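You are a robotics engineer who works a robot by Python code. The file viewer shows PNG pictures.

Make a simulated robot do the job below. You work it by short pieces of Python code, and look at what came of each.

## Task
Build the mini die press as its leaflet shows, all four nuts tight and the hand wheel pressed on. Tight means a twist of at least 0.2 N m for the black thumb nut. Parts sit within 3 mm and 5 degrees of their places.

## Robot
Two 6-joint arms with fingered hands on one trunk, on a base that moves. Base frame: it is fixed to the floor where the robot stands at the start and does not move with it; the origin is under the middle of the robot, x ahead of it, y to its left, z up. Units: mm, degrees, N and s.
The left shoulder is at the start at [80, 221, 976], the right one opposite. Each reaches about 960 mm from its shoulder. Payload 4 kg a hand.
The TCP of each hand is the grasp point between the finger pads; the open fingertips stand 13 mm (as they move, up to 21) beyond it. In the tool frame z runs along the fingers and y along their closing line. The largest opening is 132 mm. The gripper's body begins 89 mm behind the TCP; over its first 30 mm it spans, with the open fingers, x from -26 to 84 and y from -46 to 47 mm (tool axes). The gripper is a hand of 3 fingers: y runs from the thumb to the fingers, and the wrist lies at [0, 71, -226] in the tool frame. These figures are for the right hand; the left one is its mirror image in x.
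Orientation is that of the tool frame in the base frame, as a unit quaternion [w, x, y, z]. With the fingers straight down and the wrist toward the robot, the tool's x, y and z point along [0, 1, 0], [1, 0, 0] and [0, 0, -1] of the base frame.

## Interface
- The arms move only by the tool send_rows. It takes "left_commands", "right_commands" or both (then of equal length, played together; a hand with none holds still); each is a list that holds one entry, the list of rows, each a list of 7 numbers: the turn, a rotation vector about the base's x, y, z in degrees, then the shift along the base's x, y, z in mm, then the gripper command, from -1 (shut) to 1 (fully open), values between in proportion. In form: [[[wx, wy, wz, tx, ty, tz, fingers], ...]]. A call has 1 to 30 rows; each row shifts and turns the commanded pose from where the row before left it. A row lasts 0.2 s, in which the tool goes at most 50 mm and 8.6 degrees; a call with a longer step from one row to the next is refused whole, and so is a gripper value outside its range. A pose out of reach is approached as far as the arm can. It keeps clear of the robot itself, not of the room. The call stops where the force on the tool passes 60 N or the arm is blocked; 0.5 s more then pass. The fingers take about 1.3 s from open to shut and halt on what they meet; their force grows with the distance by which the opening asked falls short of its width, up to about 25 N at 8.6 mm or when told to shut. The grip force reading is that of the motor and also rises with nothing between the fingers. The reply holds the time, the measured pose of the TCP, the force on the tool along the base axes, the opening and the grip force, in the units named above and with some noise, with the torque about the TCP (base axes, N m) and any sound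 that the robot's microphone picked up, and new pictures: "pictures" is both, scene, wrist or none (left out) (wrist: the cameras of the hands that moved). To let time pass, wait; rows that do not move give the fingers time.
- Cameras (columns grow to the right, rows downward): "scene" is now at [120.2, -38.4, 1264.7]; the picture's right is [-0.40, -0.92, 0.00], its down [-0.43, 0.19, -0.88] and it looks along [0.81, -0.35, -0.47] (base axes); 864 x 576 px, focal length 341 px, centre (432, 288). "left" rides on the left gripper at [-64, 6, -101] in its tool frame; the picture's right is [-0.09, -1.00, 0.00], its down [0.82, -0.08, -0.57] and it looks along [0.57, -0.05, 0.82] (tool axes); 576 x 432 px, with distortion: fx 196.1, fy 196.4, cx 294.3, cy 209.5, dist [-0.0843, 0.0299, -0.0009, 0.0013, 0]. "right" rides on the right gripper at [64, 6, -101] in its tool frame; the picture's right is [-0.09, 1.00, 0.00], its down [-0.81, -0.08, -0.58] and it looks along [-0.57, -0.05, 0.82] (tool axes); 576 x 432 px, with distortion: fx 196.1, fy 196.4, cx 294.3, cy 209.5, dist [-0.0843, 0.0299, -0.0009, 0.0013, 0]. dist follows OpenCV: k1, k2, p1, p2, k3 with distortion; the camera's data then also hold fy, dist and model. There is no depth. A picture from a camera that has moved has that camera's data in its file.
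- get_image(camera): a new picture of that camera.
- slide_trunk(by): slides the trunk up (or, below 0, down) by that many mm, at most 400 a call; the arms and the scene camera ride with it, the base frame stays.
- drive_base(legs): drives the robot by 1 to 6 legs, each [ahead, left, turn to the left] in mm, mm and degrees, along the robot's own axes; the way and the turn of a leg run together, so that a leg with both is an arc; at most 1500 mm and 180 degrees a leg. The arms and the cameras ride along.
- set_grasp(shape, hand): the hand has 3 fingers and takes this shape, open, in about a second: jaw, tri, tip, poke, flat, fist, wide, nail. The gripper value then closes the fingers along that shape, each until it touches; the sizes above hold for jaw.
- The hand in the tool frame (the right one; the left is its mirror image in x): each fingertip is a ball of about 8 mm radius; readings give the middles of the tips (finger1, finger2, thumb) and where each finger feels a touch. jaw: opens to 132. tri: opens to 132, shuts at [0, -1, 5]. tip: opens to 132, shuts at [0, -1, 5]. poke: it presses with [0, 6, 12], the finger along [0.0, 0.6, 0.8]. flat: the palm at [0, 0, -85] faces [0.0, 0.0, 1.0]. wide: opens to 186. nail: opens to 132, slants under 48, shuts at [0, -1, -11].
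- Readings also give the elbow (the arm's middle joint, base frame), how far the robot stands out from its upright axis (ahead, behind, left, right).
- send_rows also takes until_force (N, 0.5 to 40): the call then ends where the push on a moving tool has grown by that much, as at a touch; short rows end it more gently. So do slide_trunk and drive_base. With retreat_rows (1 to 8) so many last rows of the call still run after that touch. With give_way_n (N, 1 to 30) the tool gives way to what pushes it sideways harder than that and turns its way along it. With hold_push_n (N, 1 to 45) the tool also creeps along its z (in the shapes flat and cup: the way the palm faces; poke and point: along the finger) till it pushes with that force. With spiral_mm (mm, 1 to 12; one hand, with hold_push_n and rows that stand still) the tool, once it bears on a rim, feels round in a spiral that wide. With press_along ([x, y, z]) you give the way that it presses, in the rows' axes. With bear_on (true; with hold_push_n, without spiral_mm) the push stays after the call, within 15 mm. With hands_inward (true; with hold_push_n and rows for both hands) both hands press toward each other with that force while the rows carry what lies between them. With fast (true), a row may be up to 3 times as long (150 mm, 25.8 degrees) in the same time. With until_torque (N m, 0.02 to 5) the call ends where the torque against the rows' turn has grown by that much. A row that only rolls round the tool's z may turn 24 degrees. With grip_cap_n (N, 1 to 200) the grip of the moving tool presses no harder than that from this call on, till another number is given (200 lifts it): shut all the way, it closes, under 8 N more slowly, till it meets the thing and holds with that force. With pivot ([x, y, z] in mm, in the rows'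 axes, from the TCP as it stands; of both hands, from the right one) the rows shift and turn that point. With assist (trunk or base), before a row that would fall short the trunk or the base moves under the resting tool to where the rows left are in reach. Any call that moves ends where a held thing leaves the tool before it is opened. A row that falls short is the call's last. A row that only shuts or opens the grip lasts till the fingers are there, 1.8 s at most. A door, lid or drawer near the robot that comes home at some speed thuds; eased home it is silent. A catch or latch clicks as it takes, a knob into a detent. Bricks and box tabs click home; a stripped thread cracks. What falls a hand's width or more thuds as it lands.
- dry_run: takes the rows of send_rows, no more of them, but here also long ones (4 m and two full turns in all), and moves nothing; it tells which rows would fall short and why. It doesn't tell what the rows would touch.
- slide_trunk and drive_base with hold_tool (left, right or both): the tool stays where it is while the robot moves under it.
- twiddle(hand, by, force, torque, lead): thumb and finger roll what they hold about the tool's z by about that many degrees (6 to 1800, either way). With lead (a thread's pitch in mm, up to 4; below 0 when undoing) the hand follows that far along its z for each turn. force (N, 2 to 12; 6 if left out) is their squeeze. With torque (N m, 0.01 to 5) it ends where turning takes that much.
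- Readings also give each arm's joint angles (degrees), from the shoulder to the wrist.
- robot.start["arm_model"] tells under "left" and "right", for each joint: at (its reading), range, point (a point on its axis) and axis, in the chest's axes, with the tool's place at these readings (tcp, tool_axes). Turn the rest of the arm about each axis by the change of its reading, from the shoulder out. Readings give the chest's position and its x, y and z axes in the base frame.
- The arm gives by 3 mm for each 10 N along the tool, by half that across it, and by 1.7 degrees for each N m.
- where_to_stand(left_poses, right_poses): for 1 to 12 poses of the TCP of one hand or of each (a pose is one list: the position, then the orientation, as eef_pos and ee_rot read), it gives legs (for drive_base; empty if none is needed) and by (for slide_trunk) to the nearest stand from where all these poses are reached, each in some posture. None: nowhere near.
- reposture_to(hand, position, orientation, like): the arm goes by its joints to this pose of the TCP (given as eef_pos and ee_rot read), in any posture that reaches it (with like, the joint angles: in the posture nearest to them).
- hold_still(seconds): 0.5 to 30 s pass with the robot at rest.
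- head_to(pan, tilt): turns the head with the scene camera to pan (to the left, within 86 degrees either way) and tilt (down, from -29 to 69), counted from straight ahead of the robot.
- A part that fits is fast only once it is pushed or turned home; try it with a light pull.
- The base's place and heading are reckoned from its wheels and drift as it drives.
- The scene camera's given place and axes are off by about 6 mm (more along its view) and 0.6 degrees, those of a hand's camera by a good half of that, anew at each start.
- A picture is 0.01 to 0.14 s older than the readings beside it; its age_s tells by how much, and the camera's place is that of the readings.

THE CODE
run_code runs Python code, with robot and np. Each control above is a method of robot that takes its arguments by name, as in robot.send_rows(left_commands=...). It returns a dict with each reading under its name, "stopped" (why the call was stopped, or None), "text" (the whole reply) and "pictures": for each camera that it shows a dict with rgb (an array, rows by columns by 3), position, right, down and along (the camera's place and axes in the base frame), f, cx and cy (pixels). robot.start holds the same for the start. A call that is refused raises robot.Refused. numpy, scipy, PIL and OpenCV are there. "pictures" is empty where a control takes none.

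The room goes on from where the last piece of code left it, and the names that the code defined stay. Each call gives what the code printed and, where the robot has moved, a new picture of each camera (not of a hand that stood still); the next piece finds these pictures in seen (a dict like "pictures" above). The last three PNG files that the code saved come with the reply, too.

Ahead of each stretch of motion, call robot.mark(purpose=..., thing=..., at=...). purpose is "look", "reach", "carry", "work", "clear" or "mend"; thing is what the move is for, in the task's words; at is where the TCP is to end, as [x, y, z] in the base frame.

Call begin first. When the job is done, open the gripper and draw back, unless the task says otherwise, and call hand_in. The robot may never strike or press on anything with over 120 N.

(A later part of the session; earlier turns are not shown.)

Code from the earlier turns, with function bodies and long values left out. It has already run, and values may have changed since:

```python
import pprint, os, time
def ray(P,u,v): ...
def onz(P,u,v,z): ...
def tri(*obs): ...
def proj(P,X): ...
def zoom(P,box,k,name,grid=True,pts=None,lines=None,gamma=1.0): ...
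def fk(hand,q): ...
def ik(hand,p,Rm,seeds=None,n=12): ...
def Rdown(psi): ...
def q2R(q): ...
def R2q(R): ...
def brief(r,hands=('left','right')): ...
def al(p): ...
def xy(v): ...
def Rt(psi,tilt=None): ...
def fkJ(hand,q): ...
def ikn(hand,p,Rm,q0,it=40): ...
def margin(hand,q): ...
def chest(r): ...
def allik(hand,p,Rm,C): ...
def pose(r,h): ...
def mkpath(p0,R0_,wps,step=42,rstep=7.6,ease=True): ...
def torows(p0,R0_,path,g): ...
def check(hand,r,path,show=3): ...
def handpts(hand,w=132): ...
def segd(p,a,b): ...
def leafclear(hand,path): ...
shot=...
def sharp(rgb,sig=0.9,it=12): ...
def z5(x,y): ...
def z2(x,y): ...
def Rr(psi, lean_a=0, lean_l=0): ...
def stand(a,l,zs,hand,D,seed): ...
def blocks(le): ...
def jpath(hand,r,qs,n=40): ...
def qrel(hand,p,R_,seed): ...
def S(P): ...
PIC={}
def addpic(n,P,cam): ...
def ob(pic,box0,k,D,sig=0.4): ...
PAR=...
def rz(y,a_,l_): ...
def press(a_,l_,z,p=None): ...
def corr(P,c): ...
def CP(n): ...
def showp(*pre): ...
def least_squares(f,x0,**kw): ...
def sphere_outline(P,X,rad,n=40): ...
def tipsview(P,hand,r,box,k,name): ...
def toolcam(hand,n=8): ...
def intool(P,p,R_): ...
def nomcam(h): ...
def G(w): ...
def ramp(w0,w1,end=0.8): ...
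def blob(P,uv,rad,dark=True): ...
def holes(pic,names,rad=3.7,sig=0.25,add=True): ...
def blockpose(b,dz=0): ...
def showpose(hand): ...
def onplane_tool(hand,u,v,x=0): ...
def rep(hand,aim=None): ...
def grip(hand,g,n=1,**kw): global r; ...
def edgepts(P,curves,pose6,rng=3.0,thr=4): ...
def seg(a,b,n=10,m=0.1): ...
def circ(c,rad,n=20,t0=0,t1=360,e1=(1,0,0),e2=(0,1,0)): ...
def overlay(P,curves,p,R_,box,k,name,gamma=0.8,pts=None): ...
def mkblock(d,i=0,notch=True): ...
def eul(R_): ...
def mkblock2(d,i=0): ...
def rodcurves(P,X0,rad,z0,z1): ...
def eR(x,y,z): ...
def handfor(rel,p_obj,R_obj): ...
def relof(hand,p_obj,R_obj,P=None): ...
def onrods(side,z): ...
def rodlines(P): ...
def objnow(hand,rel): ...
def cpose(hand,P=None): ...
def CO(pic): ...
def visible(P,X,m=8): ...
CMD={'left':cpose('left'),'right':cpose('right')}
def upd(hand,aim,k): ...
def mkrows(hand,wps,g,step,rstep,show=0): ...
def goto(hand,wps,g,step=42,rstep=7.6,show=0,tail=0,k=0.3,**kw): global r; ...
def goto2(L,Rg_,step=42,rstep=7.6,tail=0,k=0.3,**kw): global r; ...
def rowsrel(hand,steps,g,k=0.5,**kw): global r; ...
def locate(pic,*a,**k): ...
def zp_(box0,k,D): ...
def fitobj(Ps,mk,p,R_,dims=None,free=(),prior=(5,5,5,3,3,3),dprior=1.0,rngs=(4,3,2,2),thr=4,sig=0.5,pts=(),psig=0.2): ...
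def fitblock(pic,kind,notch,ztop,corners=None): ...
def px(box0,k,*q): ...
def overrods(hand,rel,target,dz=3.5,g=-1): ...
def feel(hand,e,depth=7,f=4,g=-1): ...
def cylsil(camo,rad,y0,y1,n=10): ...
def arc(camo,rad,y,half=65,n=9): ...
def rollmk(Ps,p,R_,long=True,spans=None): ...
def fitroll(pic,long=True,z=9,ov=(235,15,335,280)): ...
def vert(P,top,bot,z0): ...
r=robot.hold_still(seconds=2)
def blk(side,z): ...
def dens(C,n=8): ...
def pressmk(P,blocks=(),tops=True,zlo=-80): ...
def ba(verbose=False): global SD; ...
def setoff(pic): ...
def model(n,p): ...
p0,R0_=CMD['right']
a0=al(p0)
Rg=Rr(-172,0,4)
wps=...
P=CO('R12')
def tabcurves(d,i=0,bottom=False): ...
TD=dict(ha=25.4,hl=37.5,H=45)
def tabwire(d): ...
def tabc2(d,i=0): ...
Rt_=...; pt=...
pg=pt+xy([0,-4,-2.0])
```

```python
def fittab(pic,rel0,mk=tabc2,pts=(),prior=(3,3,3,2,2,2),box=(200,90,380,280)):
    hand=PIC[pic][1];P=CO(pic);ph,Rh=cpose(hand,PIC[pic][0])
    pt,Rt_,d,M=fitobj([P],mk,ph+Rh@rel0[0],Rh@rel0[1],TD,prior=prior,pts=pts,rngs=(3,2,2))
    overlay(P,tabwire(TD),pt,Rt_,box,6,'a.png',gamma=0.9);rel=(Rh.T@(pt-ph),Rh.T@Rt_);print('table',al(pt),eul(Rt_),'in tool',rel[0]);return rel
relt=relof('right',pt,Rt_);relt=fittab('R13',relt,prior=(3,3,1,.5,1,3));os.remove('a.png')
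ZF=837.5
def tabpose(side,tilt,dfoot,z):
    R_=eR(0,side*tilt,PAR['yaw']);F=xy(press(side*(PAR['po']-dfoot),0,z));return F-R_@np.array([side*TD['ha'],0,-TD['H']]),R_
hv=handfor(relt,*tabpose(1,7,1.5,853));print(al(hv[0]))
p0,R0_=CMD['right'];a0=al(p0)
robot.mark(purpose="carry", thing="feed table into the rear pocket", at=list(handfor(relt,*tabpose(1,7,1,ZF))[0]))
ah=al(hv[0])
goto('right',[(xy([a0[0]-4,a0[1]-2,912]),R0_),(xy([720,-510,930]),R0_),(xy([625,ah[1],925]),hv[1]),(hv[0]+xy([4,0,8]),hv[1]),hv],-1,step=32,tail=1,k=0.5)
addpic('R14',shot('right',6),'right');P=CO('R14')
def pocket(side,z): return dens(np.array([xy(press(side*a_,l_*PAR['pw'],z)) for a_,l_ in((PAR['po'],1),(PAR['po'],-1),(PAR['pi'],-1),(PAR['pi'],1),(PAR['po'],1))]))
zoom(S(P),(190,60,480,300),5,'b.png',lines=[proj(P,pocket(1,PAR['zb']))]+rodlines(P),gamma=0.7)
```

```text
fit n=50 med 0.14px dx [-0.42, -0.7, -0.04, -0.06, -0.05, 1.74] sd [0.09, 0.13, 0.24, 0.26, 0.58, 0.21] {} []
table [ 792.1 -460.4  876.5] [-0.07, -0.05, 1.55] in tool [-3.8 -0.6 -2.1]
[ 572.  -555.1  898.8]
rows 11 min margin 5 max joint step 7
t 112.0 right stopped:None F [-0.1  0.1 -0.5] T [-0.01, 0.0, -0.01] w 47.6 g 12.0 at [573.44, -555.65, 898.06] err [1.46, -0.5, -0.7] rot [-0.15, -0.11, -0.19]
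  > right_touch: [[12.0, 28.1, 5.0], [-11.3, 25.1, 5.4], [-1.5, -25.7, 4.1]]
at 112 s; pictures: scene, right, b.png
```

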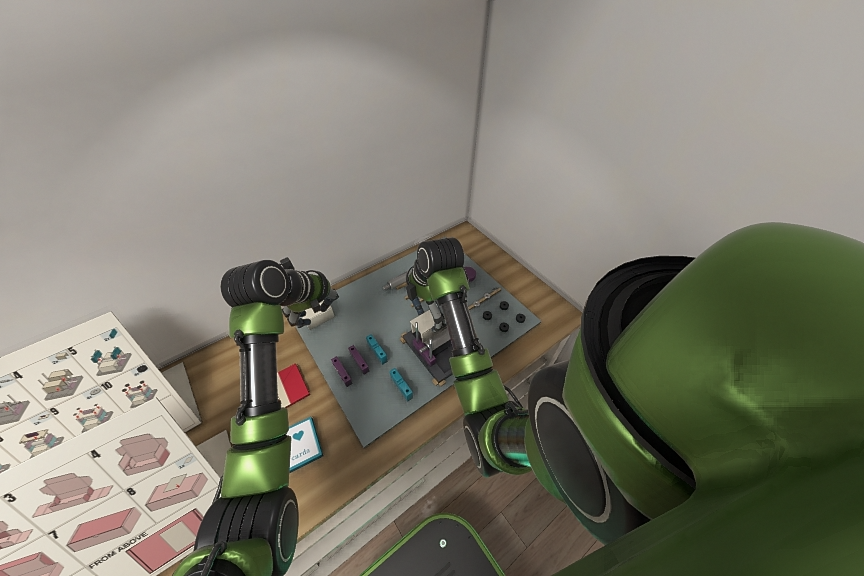

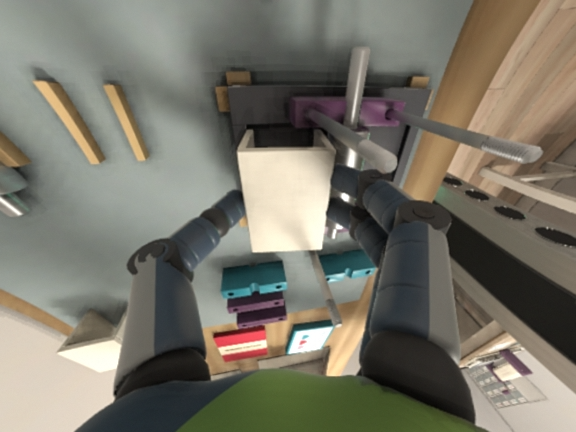

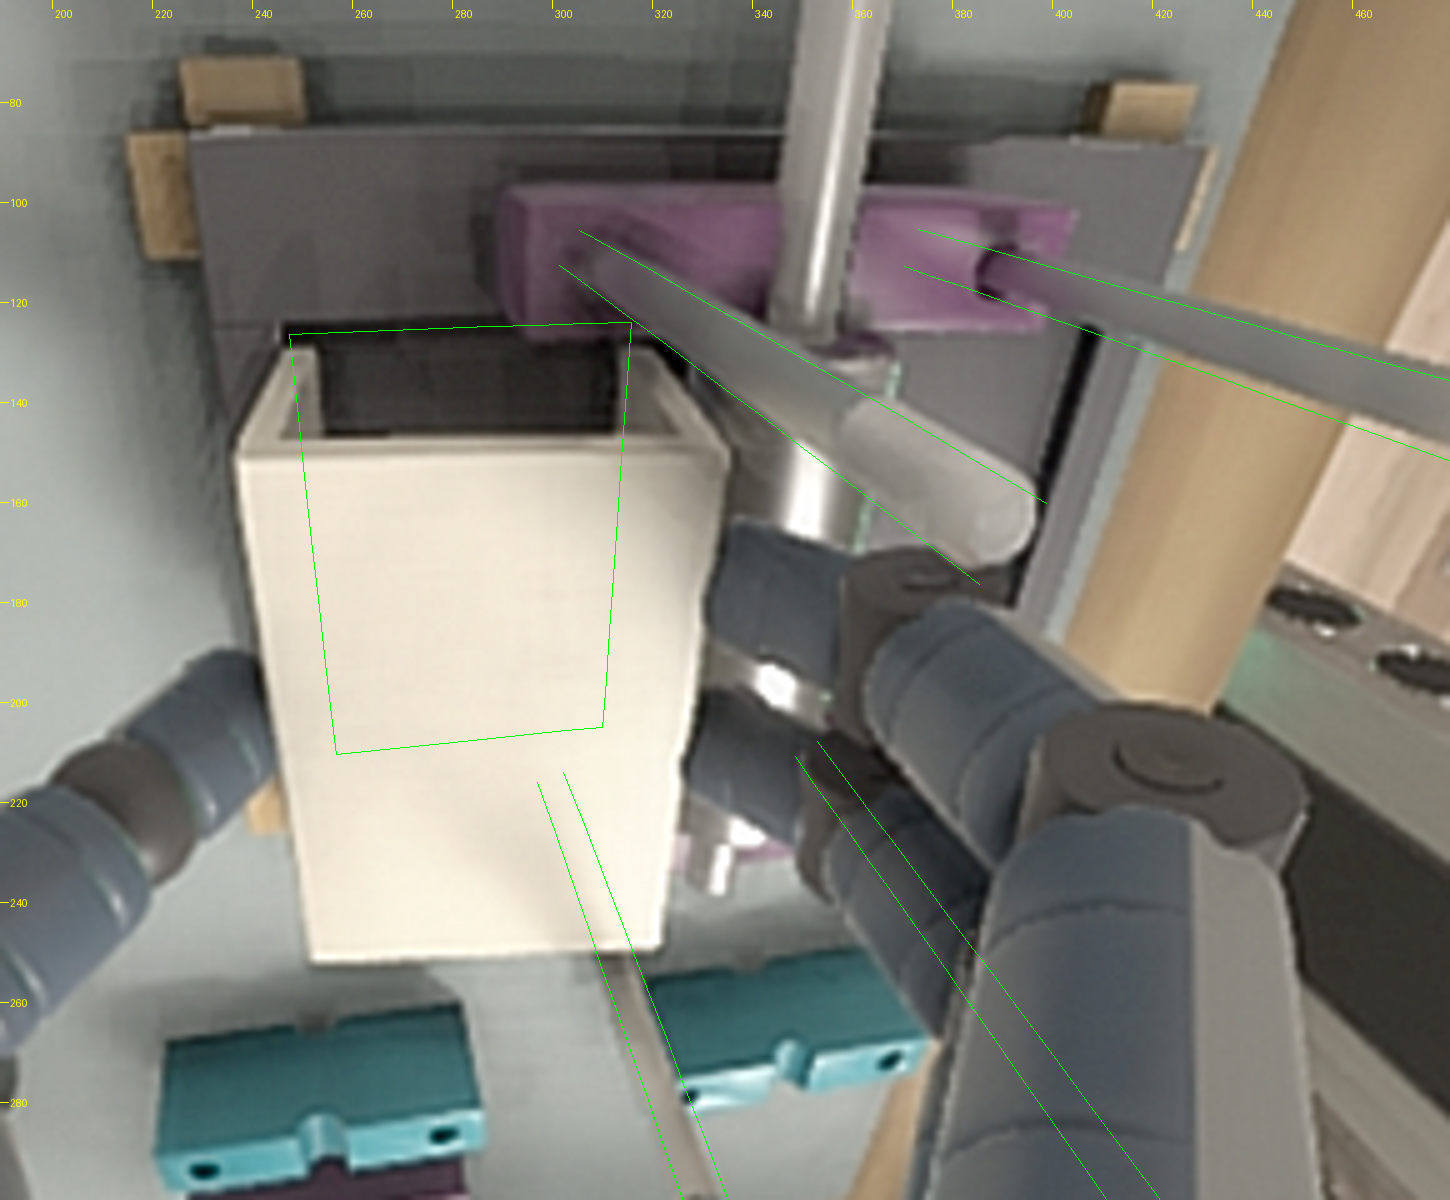

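```python
B=(190,60)
P=locate('R14',['t2B','t2F','t1F'],extra=zp_(B,5,dict(pkBoR=(280,323),baseBR=(188,138),baseFR=(1207,146)))*2,zprior=1.5)
cs=px(B,5,(284,347),(649,345),(236,457),(729,455),(311,965),(662,947))
fs=[lambda d:(d['ha'],-d['hl'],-d['H']),lambda d:(-d['ha'],-d['hl'],-d['H']),lambda d:(d['ha'],-d['hl'],0),lambda d:(-d['ha'],-d['hl'],0),lambda d:(d['ha'],d['hl'],0),lambda d:(-d['ha'],d['hl'],0)]
def tabc3(d,i=0):
    a_,l_,H=d['ha'],d['hl'],d['H']
    return [seg((a_,l_,0),(-a_,l_,0),10),seg((a_,-l_,0),(a_,l_,0),14),seg((-a_,-l_,0),(-a_,l_,0),14),seg((a_,-l_,0),(a_,-l_,-H),8),seg((-a_,-l_,0),(-a_,-l_,-H),8)]
ph,Rh=cpose('right',PIC['R14'][0])
pt,Rt_,d,M=fitobj([P],tabc3,ph+Rh@relt[0],Rh@relt[1],TD,free=('H','hl'),prior=(3,3,3,2,2,2),pts=[(0,f,np.array(c_)) for f,c_ in zip(fs,cs)],psig=0.4,rngs=(2,2),dprior=0.5)
print(al(pt),eul(Rt_));TD.update(H=d['H'],hl=d['hl'])
relt=(Rh.T@(pt-ph),Rh.T@Rt_)
def foot(side,pt,Rt_): return al(pt+Rt_@[side*TD['ha'],0,-TD['H']])
print('outer foot',foot(1,pt,Rt_),'inner',foot(-1,pt,Rt_),'pocket',press(PAR['po'],0,PAR['zb']),press(PAR['pi'],0,0))
print('foot right end',al(pt+Rt_@[TD['ha'],-TD['hl'],-TD['H']]),'pocket corner',model('pkBoR',PAR), 'seen',al(onz(P,*px(B,5,(280,323))[0],842.5)))
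```

```text
locate R14 d [-1.4, 1.85, -1.04] OFF [-1.41, 0.47, -1.37] res [-0.5, -0.5, 0.0, 0.4, 0.2, 0.3, -0.3, 0.0, 1.1, -0.8, -0.1, 0.6, -0.3, 0.0, 1.1, -0.8, -0.1, 0.6]
fit n=54 med 0.14px dx [-0.0, -0.05, 0.22, -0.58, -0.37, 0.12] sd [0.07, 0.23, 0.23, 0.28, 0.24, 0.15] {'H': 44.63, 'hl': 37.46} [[0.3, -0.1], [-0.1, -0.3], [-0.6, 0.0], [-0.0, -1.0], [0.6, -0.2], [-0.6, 0.0]]
[ 572.7 -550.   899.2] [-0.71, 6.52, -0.32]
outer foot [ 592.8 -550.7  852. ] inner [ 542.4 -550.4  857.8] pocket [ 593.8 -551.4  843.3] [ 541.5 -551.2    0. ]
foot right end [ 592.7 -588.1  852.5] pocket corner [ 593.6 -589.4  843.3] seen [ 593.4 -589.2  842.5]
at 112 s; pictures: none, as the robot has not moved
```

```python
CMD['right']=cpose('right')
t1=handfor(relt,*tabpose(1,8.5,2.2,846));t2=handfor(relt,*tabpose(1,8.5,2.2,835.5))
goto('right',[t1],-1,step=5,rstep=1.5,tail=1,k=0.8)
pt,Rt_=objnow('right',relt);f=foot(1,pt,Rt_);print('foot',f)
e=f-press(PAR['po']-2.2,0,0)
rowsrel('right',[(-e[0]*.6,-e[1]*.7,-0.5)]+[(0,0,-1.5)]*7,-1,until_force=2.5)
pt,Rt_=objnow('right',relt);print('foot',foot(1,pt,Rt_))
addpic('R15',shot('right',4),'right');zoom(S(CO('R15')),(215,100,365,200),8,'a.png',gamma=0.6)
```

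```text
t 113.0 right stopped:None F [-0.7  0.1 -1.2] T [0.0, 0.01, 0.0] w 47.6 g 11.8 at [571.07, -554.42, 892.65] err [-1.31, 0.65, 0.99] rot [-0.02, 0.02, 0.09]
  > right_touch: [[12.0, 28.8, 4.9], [-11.0, 24.8, 5.3], [-1.5, -26.0, 3.6]]
  obj [571.75, -550.66, 894.89] [-0.02, 8.52, -0.14]
foot [ 590.3 -550.7  847. ]
t 115.3 right stopped:stopped in row 8 (right hand): the force on the tool changed by as much as was asked; the commanded pose now lies on the row's line, as far along as the tool got F [-0.2 -0.   0.4] T [-0.03, 0.01, 0.04] w 47.6 g 11.3 at [571.6, -556.75, 882.61] err [-0.53, -1.72, 1.15] rot [0.03, 0.05, -0.09]
  > right_touch: [[12.0, 28.4, 4.7], [-11.1, 24.8, 5.4], [-1.1, -26.3, 4.4]]
  > stopped in row 8 (right hand): the force on the tool changed by as much as was asked; the commanded pose now lies on the row's line, as far along as the tool got
  obj [572.3, -552.99, 884.84] [0.01, 8.57, -0.25]
foot [ 590.8 -553.1  836.9]
at 115 s; pictures: scene, right, a.png
```

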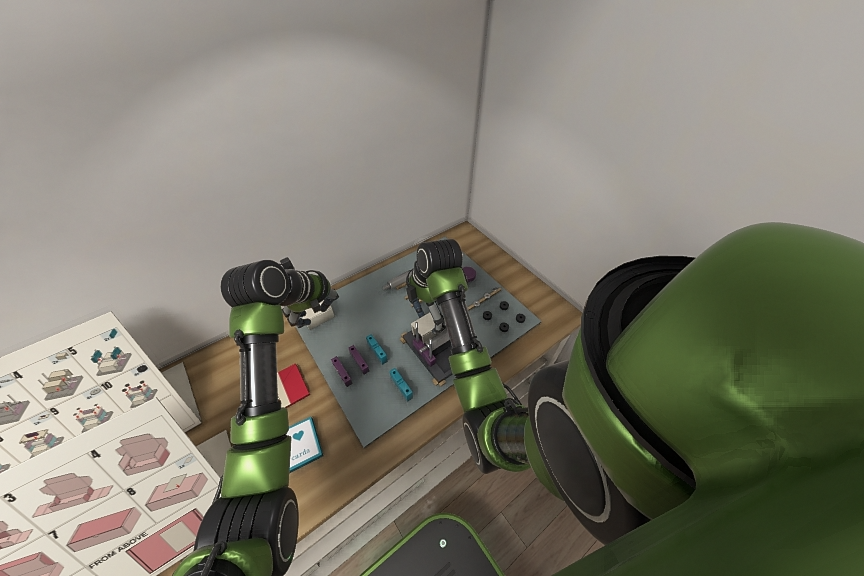

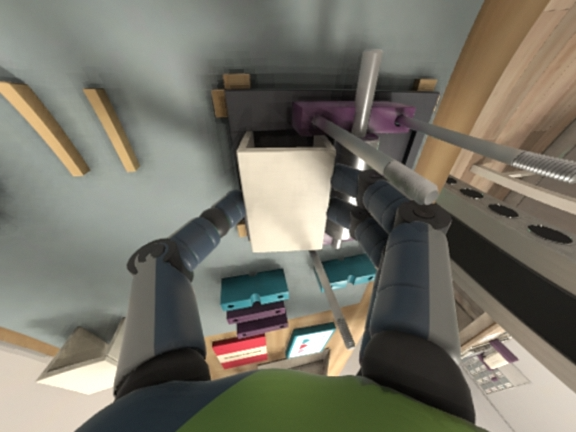

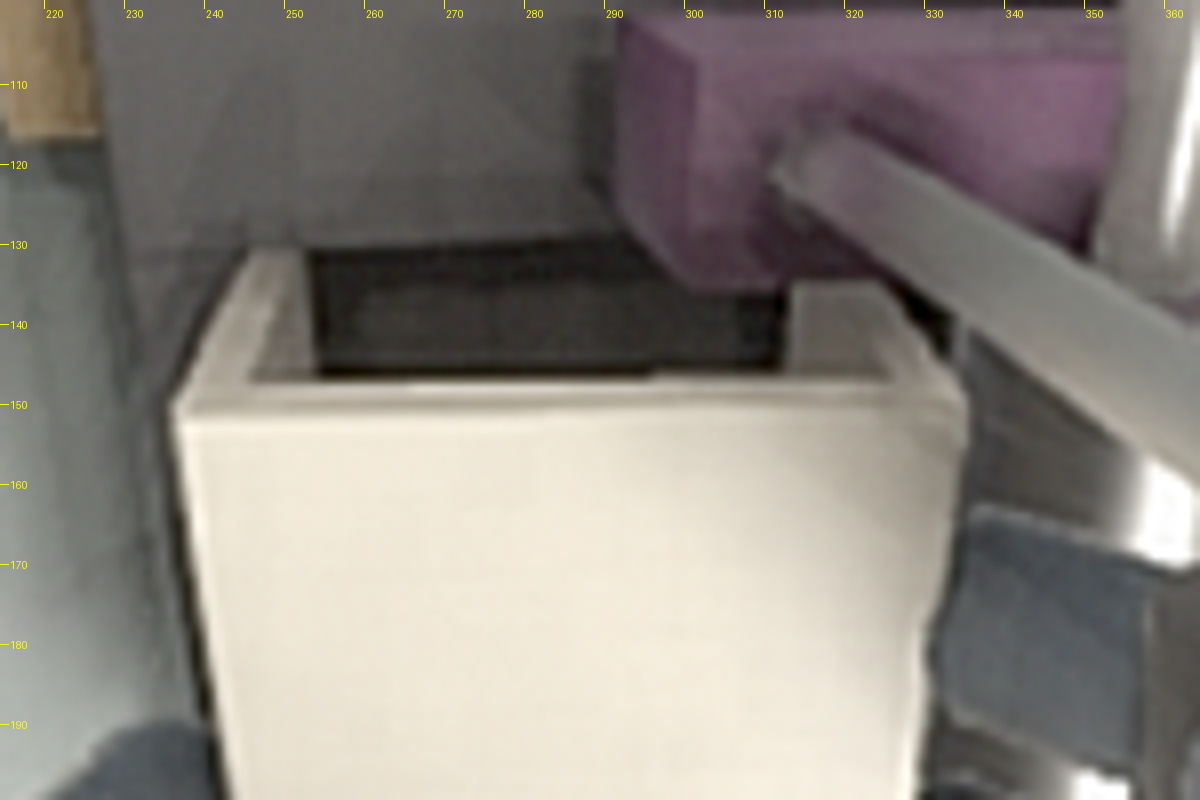

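```python
rowsrel('right',[(0.8,0.5,0.3),(0.8,0.3,0),(0.8,0,0),(0.7,0,0)],-1,until_force=1.8)
pt,Rt_=objnow('right',relt);print('foot',foot(1,pt,Rt_))
addpic('R16',shot('right',4),'right');zoom(S(CO('R16')),(215,100,365,200),7,'a.png',gamma=0.6)
```

```text
t 116.8 right stopped:stopped in row 4 (right hand): the force on the tool changed by as much as was asked; the commanded pose now lies on the row's line, as far along as the tool got F [-0.8 -0.9  0.2] T [-0.03, 0.0, 0.03] w 47.6 g 12.3 at [572.27, -555.93, 883.32] err [-2.43, 0.02, 0.41] rot [-0.09, 0.05, 0.04]
  > right_touch: [[12.1, 27.5, 5.1], [-9.6, 25.2, 5.2], [-0.8, -27.3, 3.8]]
  > stopped in row 4 (right hand): the force on the tool changed by as much as was asked; the commanded pose now lies on the row's line, as far along as the tool got
  obj [572.96, -552.17, 885.55] [-0.08, 8.62, -0.23]
foot [ 591.4 -552.3  837.6]
at 117 s; pictures: scene, a.png
```

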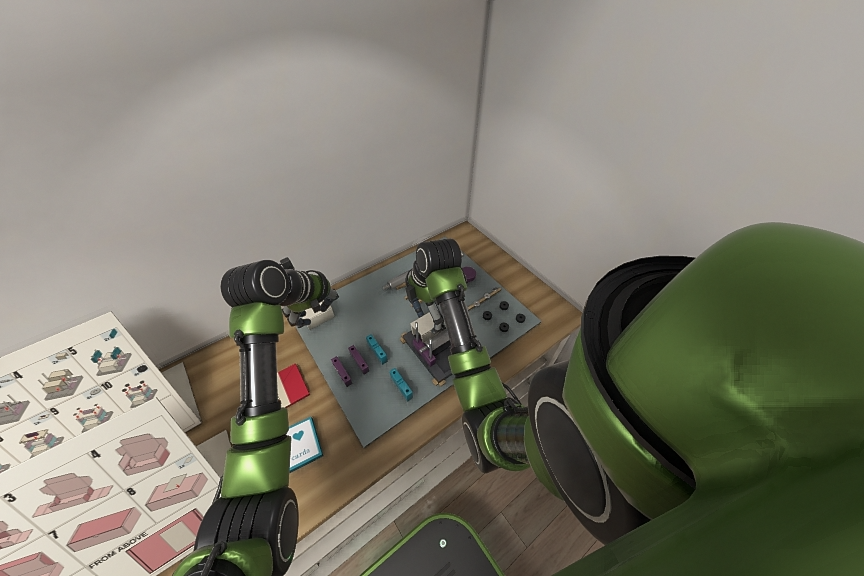

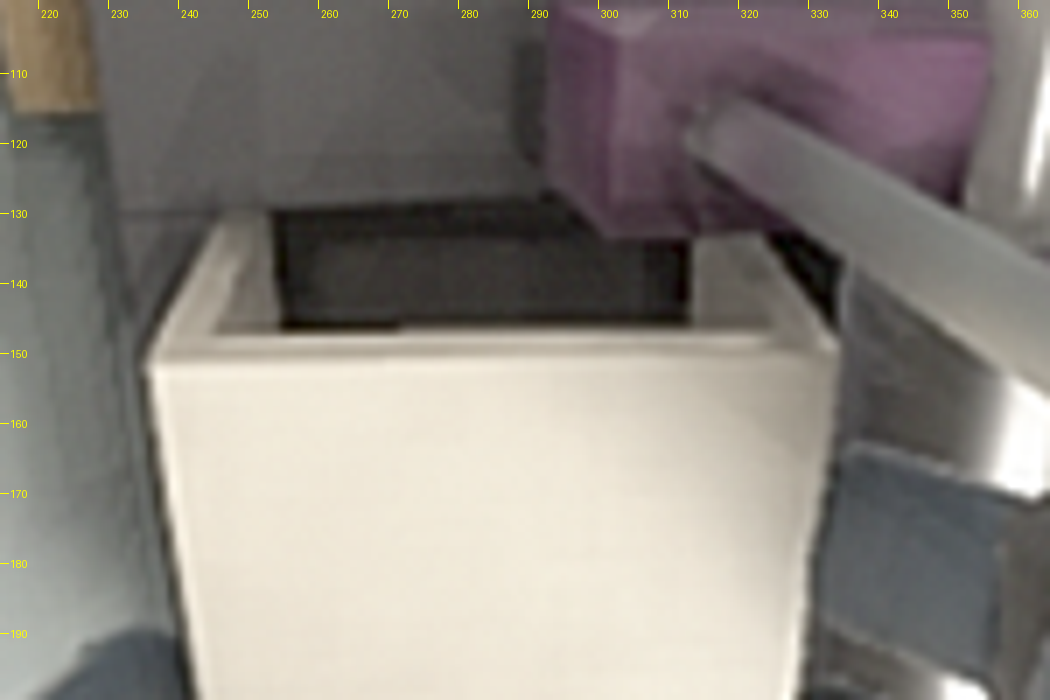

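```python
robot.mark(purpose="clear", thing="rear feed table", at=list(xy([570,-556,915])))
grip('right',G(55),1)
CMD['right']=cpose('right')
rowsrel('right',[(0,0,2),(-0.5,0,3),(-1.5,0,5),(-1,0,8),(0,0,10),(0,0,0)],[G(58),G(62),G(64),G(64),G(64),G(64)])
addpic('R17',shot('right',4),'right');P=CO('R17')
overlay(P,tabwire(TD),xy(press(43.7,0,ZF+TD['H'])),eR(0,0,PAR['yaw']),(200,70,400,260),6,'a.png',gamma=0.7)
```

```text
t 117.7 right stopped:None F [ 0.9 -0.4 -0.1] T [0.0, -0.02, 0.03] w 54.0 g 0.1 at [573.34, -554.64, 884.09]
  tips [[12.1, 35.1, 5.3], [-11.3, 34.8, 4.7], [0.1, -36.4, 4.2]]
t 119.2 right stopped:None F [-0.5  0.6  0.5] T [-0.02, 0.01, 0.02] w 63.3 g 0.0 at [570.19, -553.98, 911.25] err [-0.15, 0.67, -0.83] rot [-0.0, -0.08, 0.01]
at 119 s; pictures: scene, right, a.png
```

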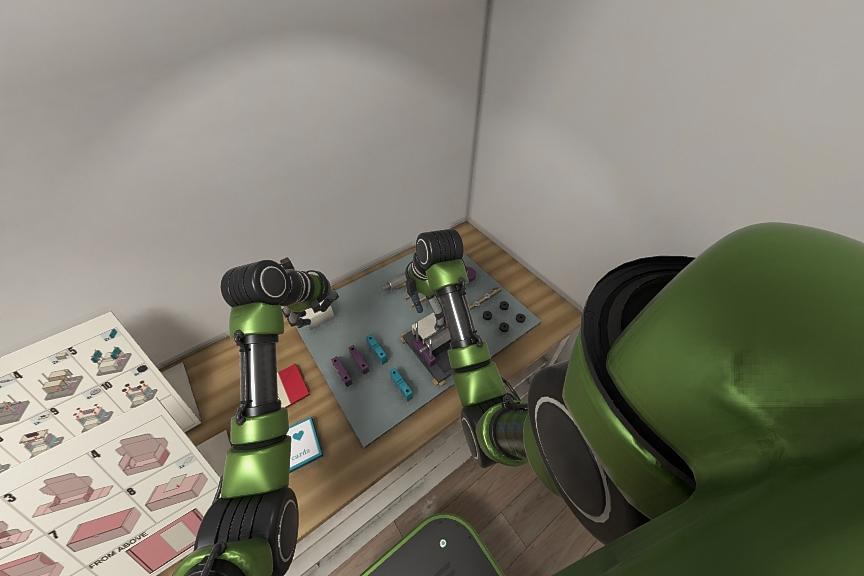

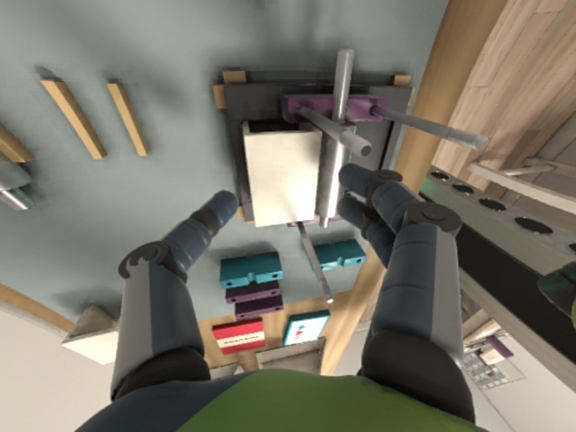

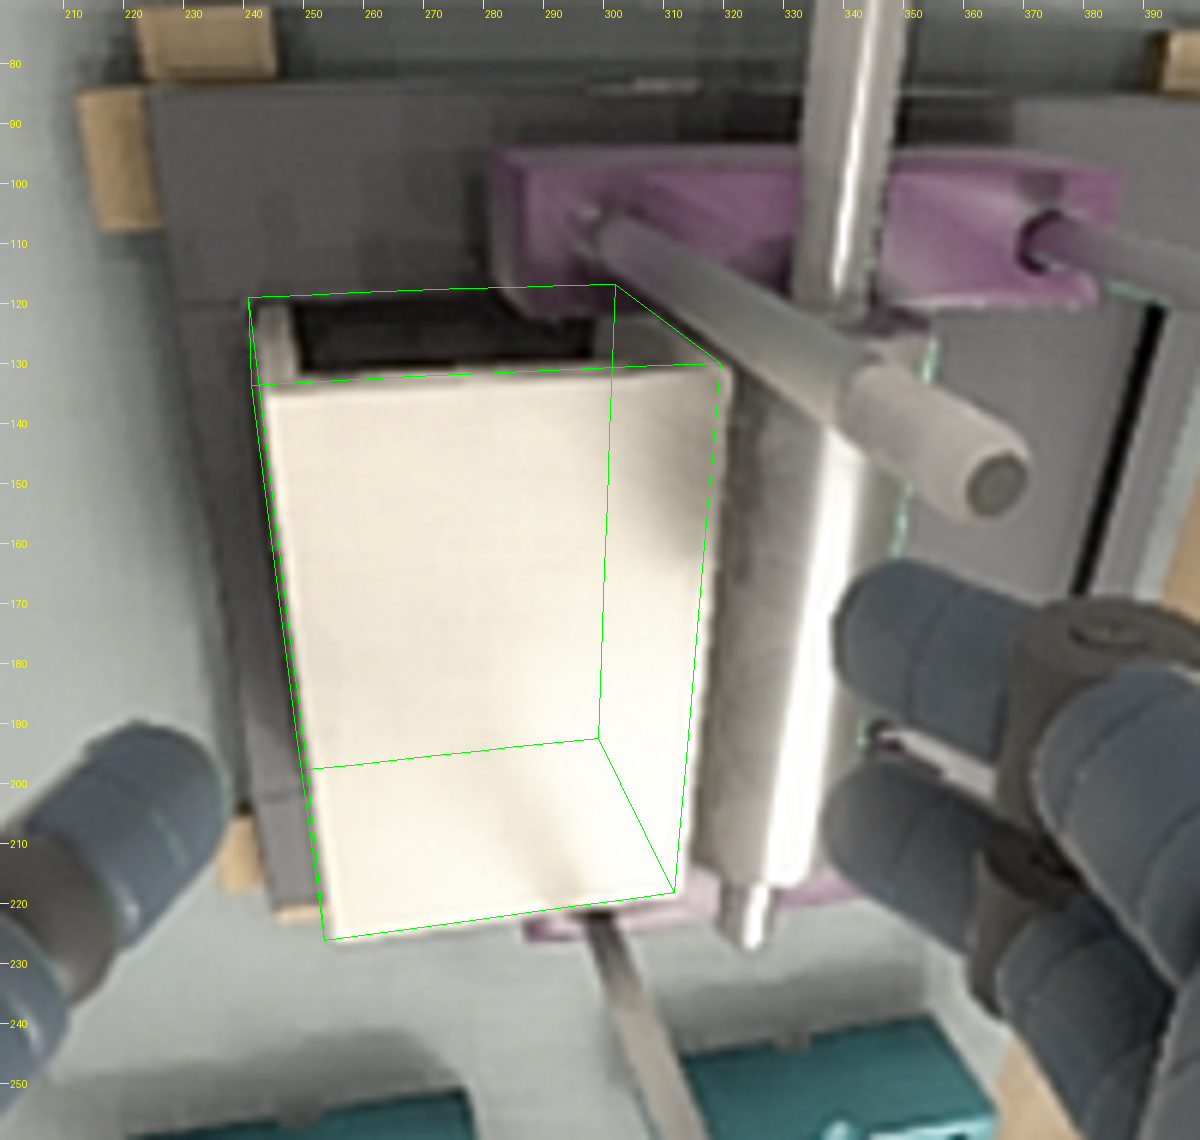

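```python
pt,Rt_,d,M=fitobj([P],tabc2,xy(press(43,0,ZF+TD['H'])),eR(0,0,PAR['yaw']),TD,prior=(3,3,3,3,3,3),rngs=(3,2,2));print(al(pt),eul(Rt_))
CMD['left']=cpose('left');p0,R0_=CMD['right'];a0=al(p0)
RgL=Rr(90,0,-18);pgL=xy([784.7,-338.2,872])
RPARK=(xy([570,-785,1000]),Rr(-170))
print(check('left',r,mkpath(*CMD['left'],[(pgL,RgL)]),0))
robot.mark(purpose="reach", thing="feed table for the front pocket", at=list(pgL))
goto2(([(pgL+xy([-12,0,60]),RgL),(pgL+xy([-4,0,32]),RgL)],ramp(27,90,0.6),2,18),([(xy([a0[0]+4,a0[1],960]),R0_),(xy([580,-580,992]),Rr(-172,0,6)),RPARK],G(64),0,38),tail=2)
addpic('L13',shot('left',4),'left');P=CO('L13')
overlay(P,tabwire(TD),xy([PAR['T1a'],PAR['T1l'],PAR['Tz']]),eR(0,0,PAR['T1y']),(190,90,410,260),6,'a.png',gamma=1.3)
```

```text
fit n=50 med 0.14px dx [-0.27, 0.78, 0.71, -1.0, 1.18, 0.22] sd [0.1, 0.29, 0.46, 0.53, 0.98, 0.23] {} []
[ 566.6 -550.5  882.8] [-1.0, 1.18, -0.02]
rows 5 min margin 33 max joint step 13
[-25.8  45.4   0.   44.9  32.9 -60.5 100.7]
rows 9 min margin 31 max joint step 5
rows 9 min margin 10 max joint step 5
t 121.8 left stopped:None F [-0.6 -0.1 -0.5] T [0.01, 0.02, 0.03] w 89.6 g 0.1 at [781.63, -338.77, 902.32] err [0.93, -0.57, -1.68] rot [0.11, 0.1, -0.1]
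t 121.8 right stopped:None F [ 0.2  0.6 -1.2] T [-0.01, 0.04, 0.03] w 63.3 g 0.2 at [570.01, -783.85, 999.51] err [0.01, 1.15, -0.49] rot [-0.12, 0.18, -0.11]
at 122 s; pictures: scene, right, left, a.png
```

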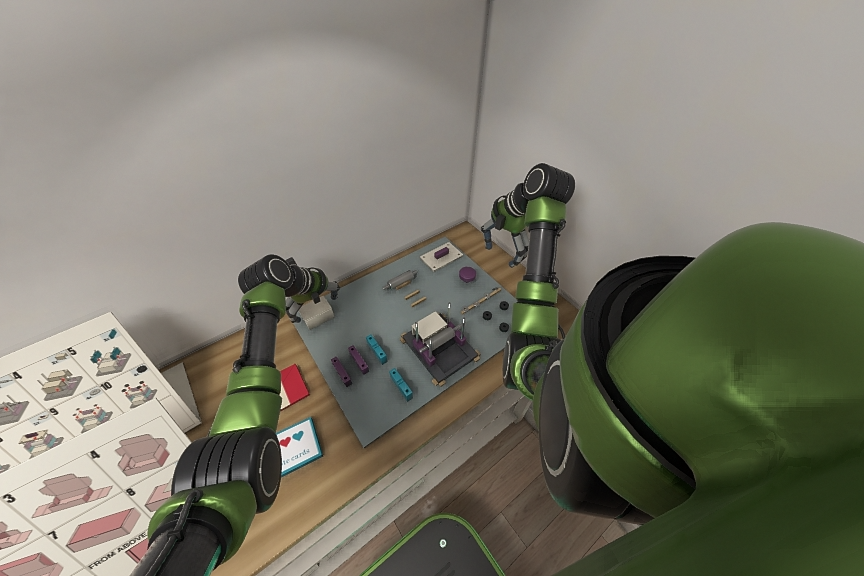

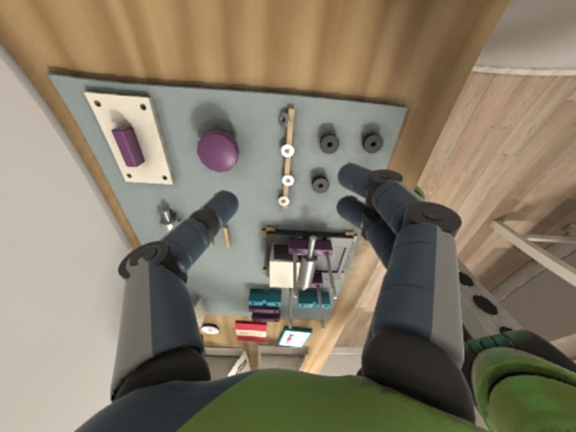

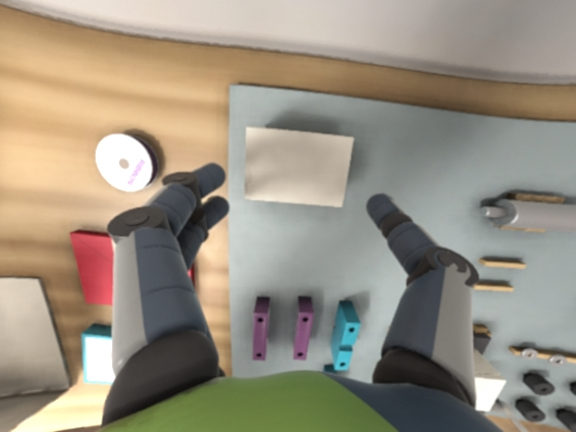

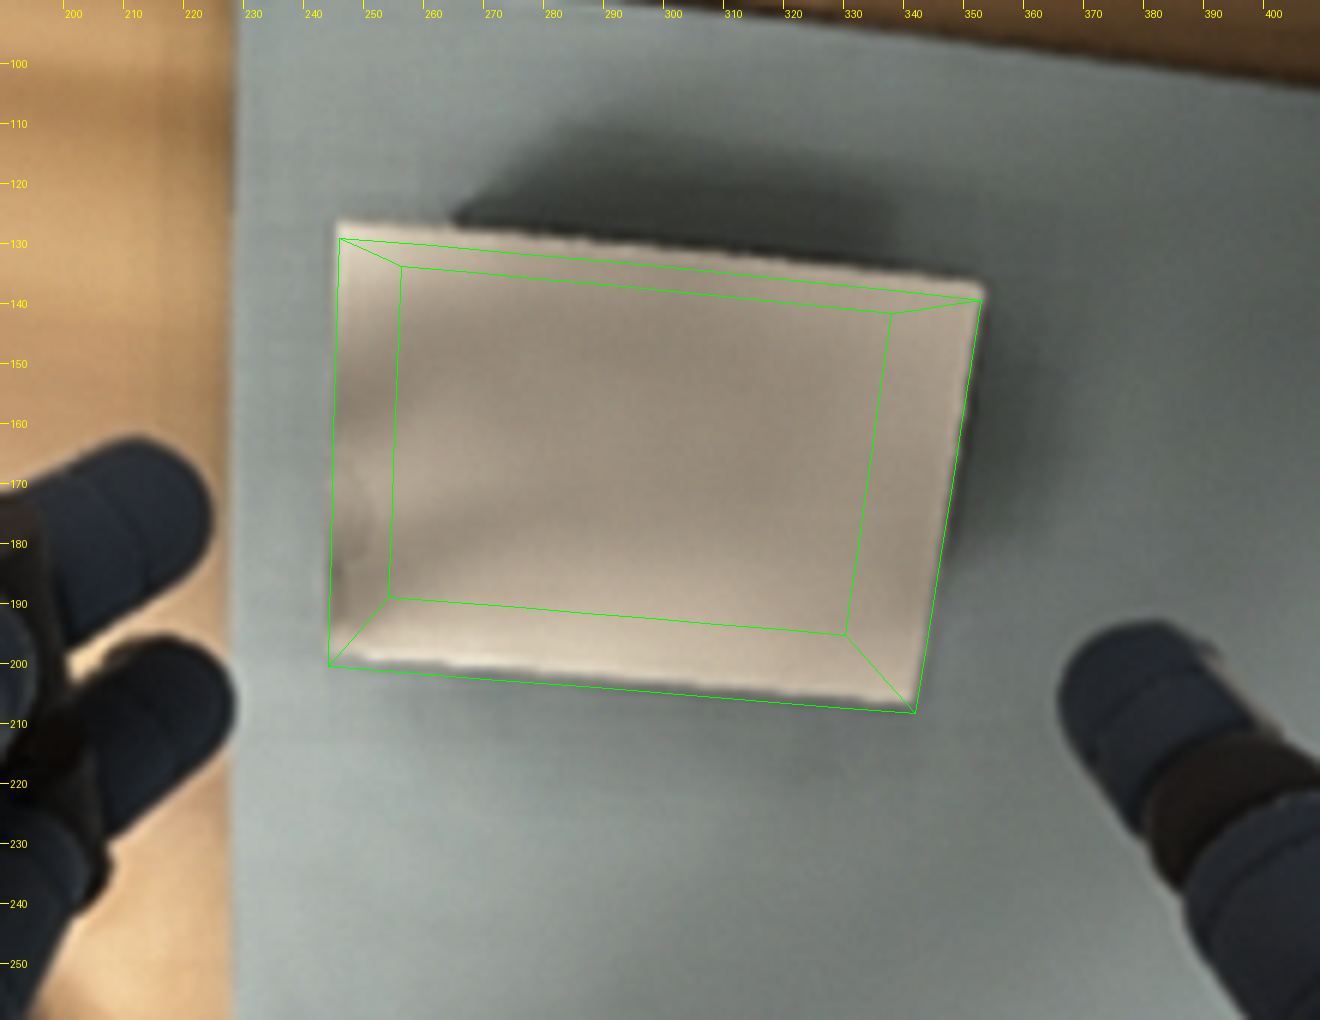

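```python
pt,Rt_,d,M=fitobj([P],tabcurves,xy([PAR['T1a'],PAR['T1l'],PAR['Tz']]),eR(0,0,PAR['T1y']),TD,prior=(3,3,3,.1,.1,2));print(al(pt),eul(Rt_))
pgL=pt+xy([-13.6,0,-3.2]);print(al(pgL))
goto('left',[(pgL+[0,0,5],RgL),(pgL,RgL)],G(87),step=13,tail=1,k=0.6)
addpic('L14',shot('left',4),'left');rel_open=fittab('L14',relof('left',pt,Rt_),tabcurves,prior=(3,3,3,3,3,3))
grip('left',-1,2,grip_cap_n=10)
addpic('L15',shot('left',4),'left');relt=fittab('L15',rel_open,tabcurves,prior=(3,3,3,5,5,5),box=(200,110,400,270))
```

```text
fit n=46 med 0.23px dx [1.82, 0.28, 0.85, 0.0, 0.01, -0.16] sd [0.09, 0.09, 0.28, 0.1, 0.1, 0.22] {} []
[ 800.5 -337.9  875.8] [0.0, 0.01, -0.2]
[ 786.9 -337.9  872.6]
t 123.0 left stopped:None F [ 0.5 -0.1 -0.5] T [0.01, -0.03, 0.0] w 86.7 g 0.0 at [786.04, -338.76, 872.73] err [-0.88, -0.87, 0.13] rot [0.11, 0.12, -0.22]
fit n=46 med 0.22px dx [-0.34, -0.92, 0.02, 0.19, 0.68, -0.18] sd [0.1, 0.2, 0.2, 0.91, 0.8, 0.21] {} []
table [ 800.2 -338.8  875.8] [0.19, 0.69, -0.38] in tool [-14.4   0.    1.4]
t 124.4 left stopped:None F [0.8 0.2 0.2] T [-0.01, 0.03, 0.01] w 70.0 g 9.9 at [785.98, -338.74, 872.72]
  > left_touch: [[-13.2, 39.3, 5.5], [11.9, 38.1, 5.3], [-1.4, -37.2, 2.3]]
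  tips [[-11.8, 44.2, 4.9], [11.6, 44.2, 4.8], [0.3, -43.1, 3.9]]
fit n=46 med 0.19px dx [-0.18, 0.41, 0.64, -1.41, 0.3, -0.15] sd [0.09, 0.2, 0.2, 0.85, 0.75, 0.19] {} []
table [ 799.9 -338.4  876.5] [-1.23, 0.97, -0.52] in tool [-14.4   0.4   0.7]
at 124 s; pictures: scene, left, a.png
```

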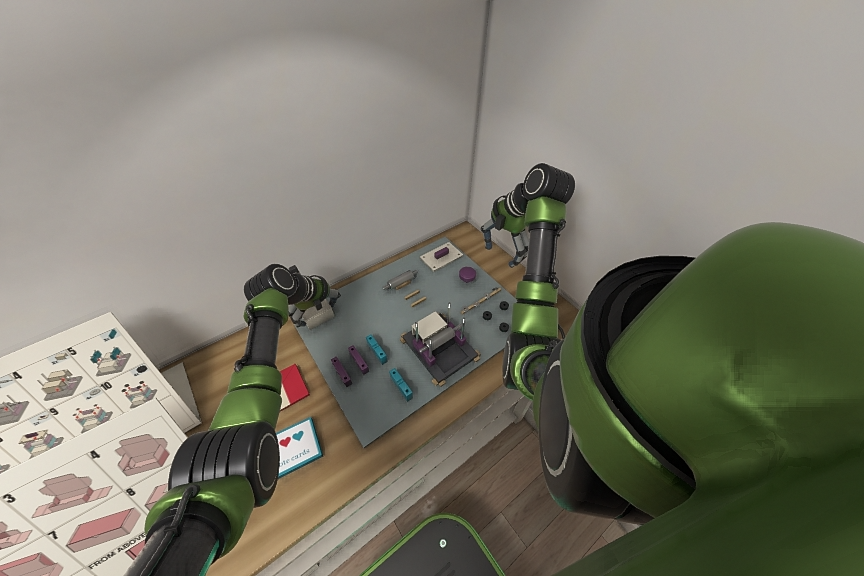

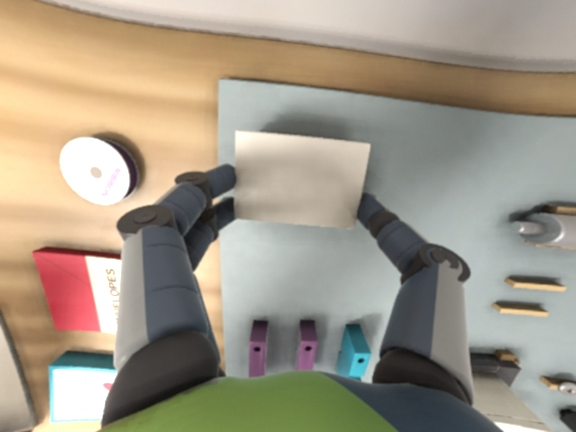

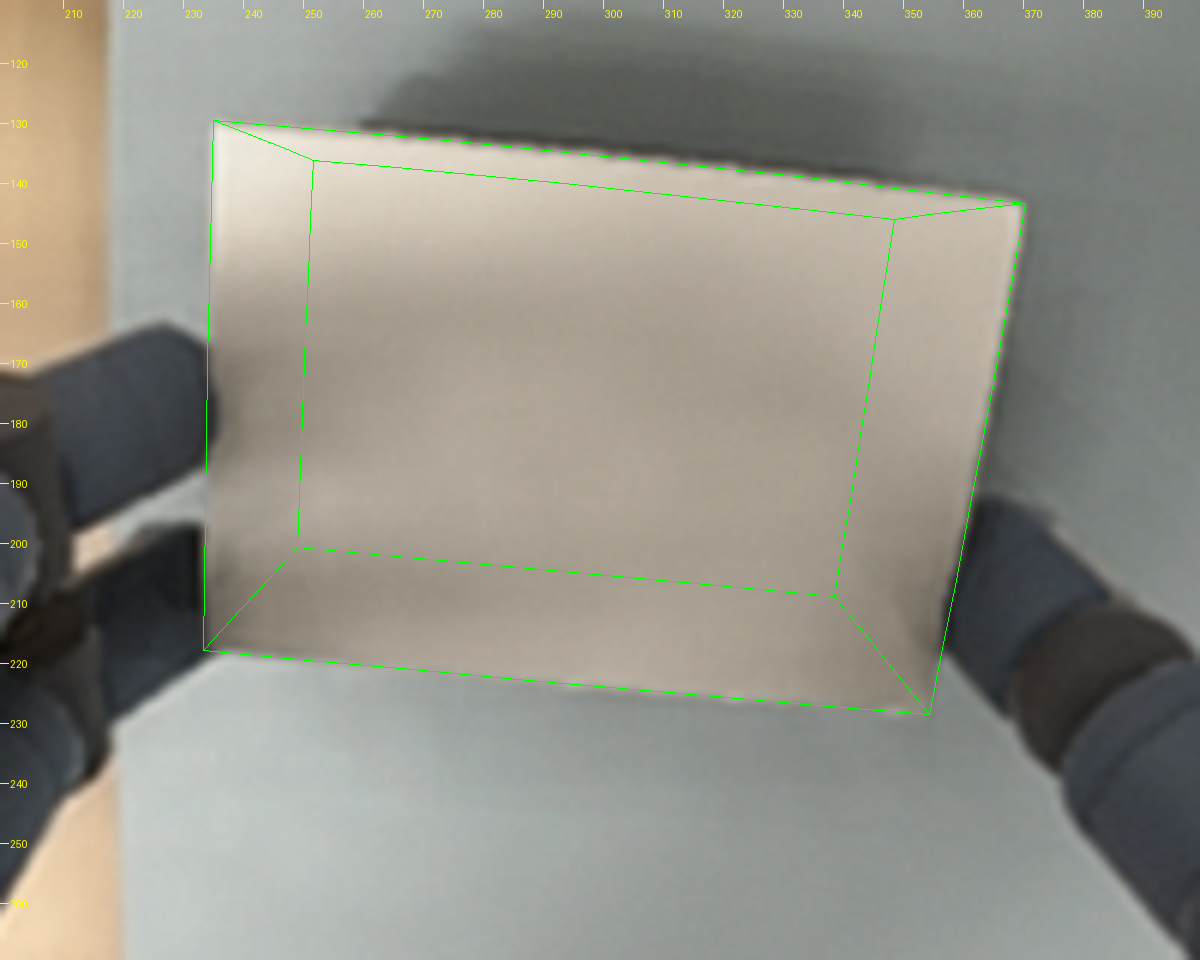

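```python
ph,Rh=cpose('left',PIC['L15'][0]);pt=ph+Rh@relt[0]
relt=(relt[0],Rh.T@eR(-1.4,0.3,-0.5))
def tabflat(z,da=0): return xy(press(-43.75+da,0,z+TD['H'])),eR(0,0,PAR['yaw'])
hv=handfor(relt,*tabflat(850,-0.5));ah=al(hv[0]);print(ah)
CMD['left']=cpose('left');p0,R0_=CMD['left'];a0=al(p0)
robot.mark(purpose="carry", thing="feed table into the front pocket", at=list(handfor(relt,*tabflat(ZF))[0]))
wps=[(xy([a0[0]-4,a0[1],915]),R0_),(xy([660,-385,995]),hv[1]),(xy([490,-500,1008]),hv[1]),(xy([455,ah[1],985]),hv[1]),(xy([459,ah[1],930]),hv[1]),(hv[0]+[0,0,8],hv[1]),hv]
goto('left',wps,-1,step=36,tail=2,k=0.5,show=4)
addpic('L16',shot('left',6),'left');addpic('R18',shot('right',6),'right');P=CO('L16')
zoom(S(P),(120,20,480,290),4,'b.png',lines=[proj(P,pocket(-1,PAR['zb']))]+rodlines(P),pts=proj(P,[xy(model(n,PAR)) for n in('topFL','topFR','topBL','topBR','baseFL','baseFR')]),gamma=0.7)
```

```text
[ 465.7 -551.3  890.8]
0 tcp [ 785. -339.  891.] q [-26.  45.  49.  32. -64. 103.] elb [ 408. -117. 1121.] wr [ 716. -268. 1105.] e0
4 tcp [ 696. -369.  985.] q [-33.  36.  81.  24. -82. 120.] elb [ 357. -126. 1079.] wr [ 626. -302. 1201.] e0
8 tcp [ 571. -434. 1004.] q [-47.  30.  96.  14. -86. 134.] elb [ 295. -149. 1053.] wr [ 500. -369. 1221.] e0
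12 tcp [ 468. -531. 1001.] q [-62.  32.  91.   5. -81. 146.] elb [ 254. -194. 1063.] wr [ 397. -466. 1217.] e0
16 tcp [ 466. -551.  891.] q [-63.  30.  76.   4. -64. 146.] elb [ 243. -183. 1051.] wr [ 395. -486. 1107.] e0
rows 17 min margin 24 max joint step 9
t 128.3 left stopped:None F [0.2 0.  0. ] T [0.01, 0.02, 0.06] w 26.2 g 10.3 at [465.93, -550.37, 891.76] err [0.25, 0.89, 0.95] rot [-0.2, -0.2, 0.29]
  > left_touch: [[-6.0, 15.4, 4.3], [10.4, 22.4, -3.4], [0.5, -37.8, -47.7]]
at 128 s; pictures: scene, left, b.png
```

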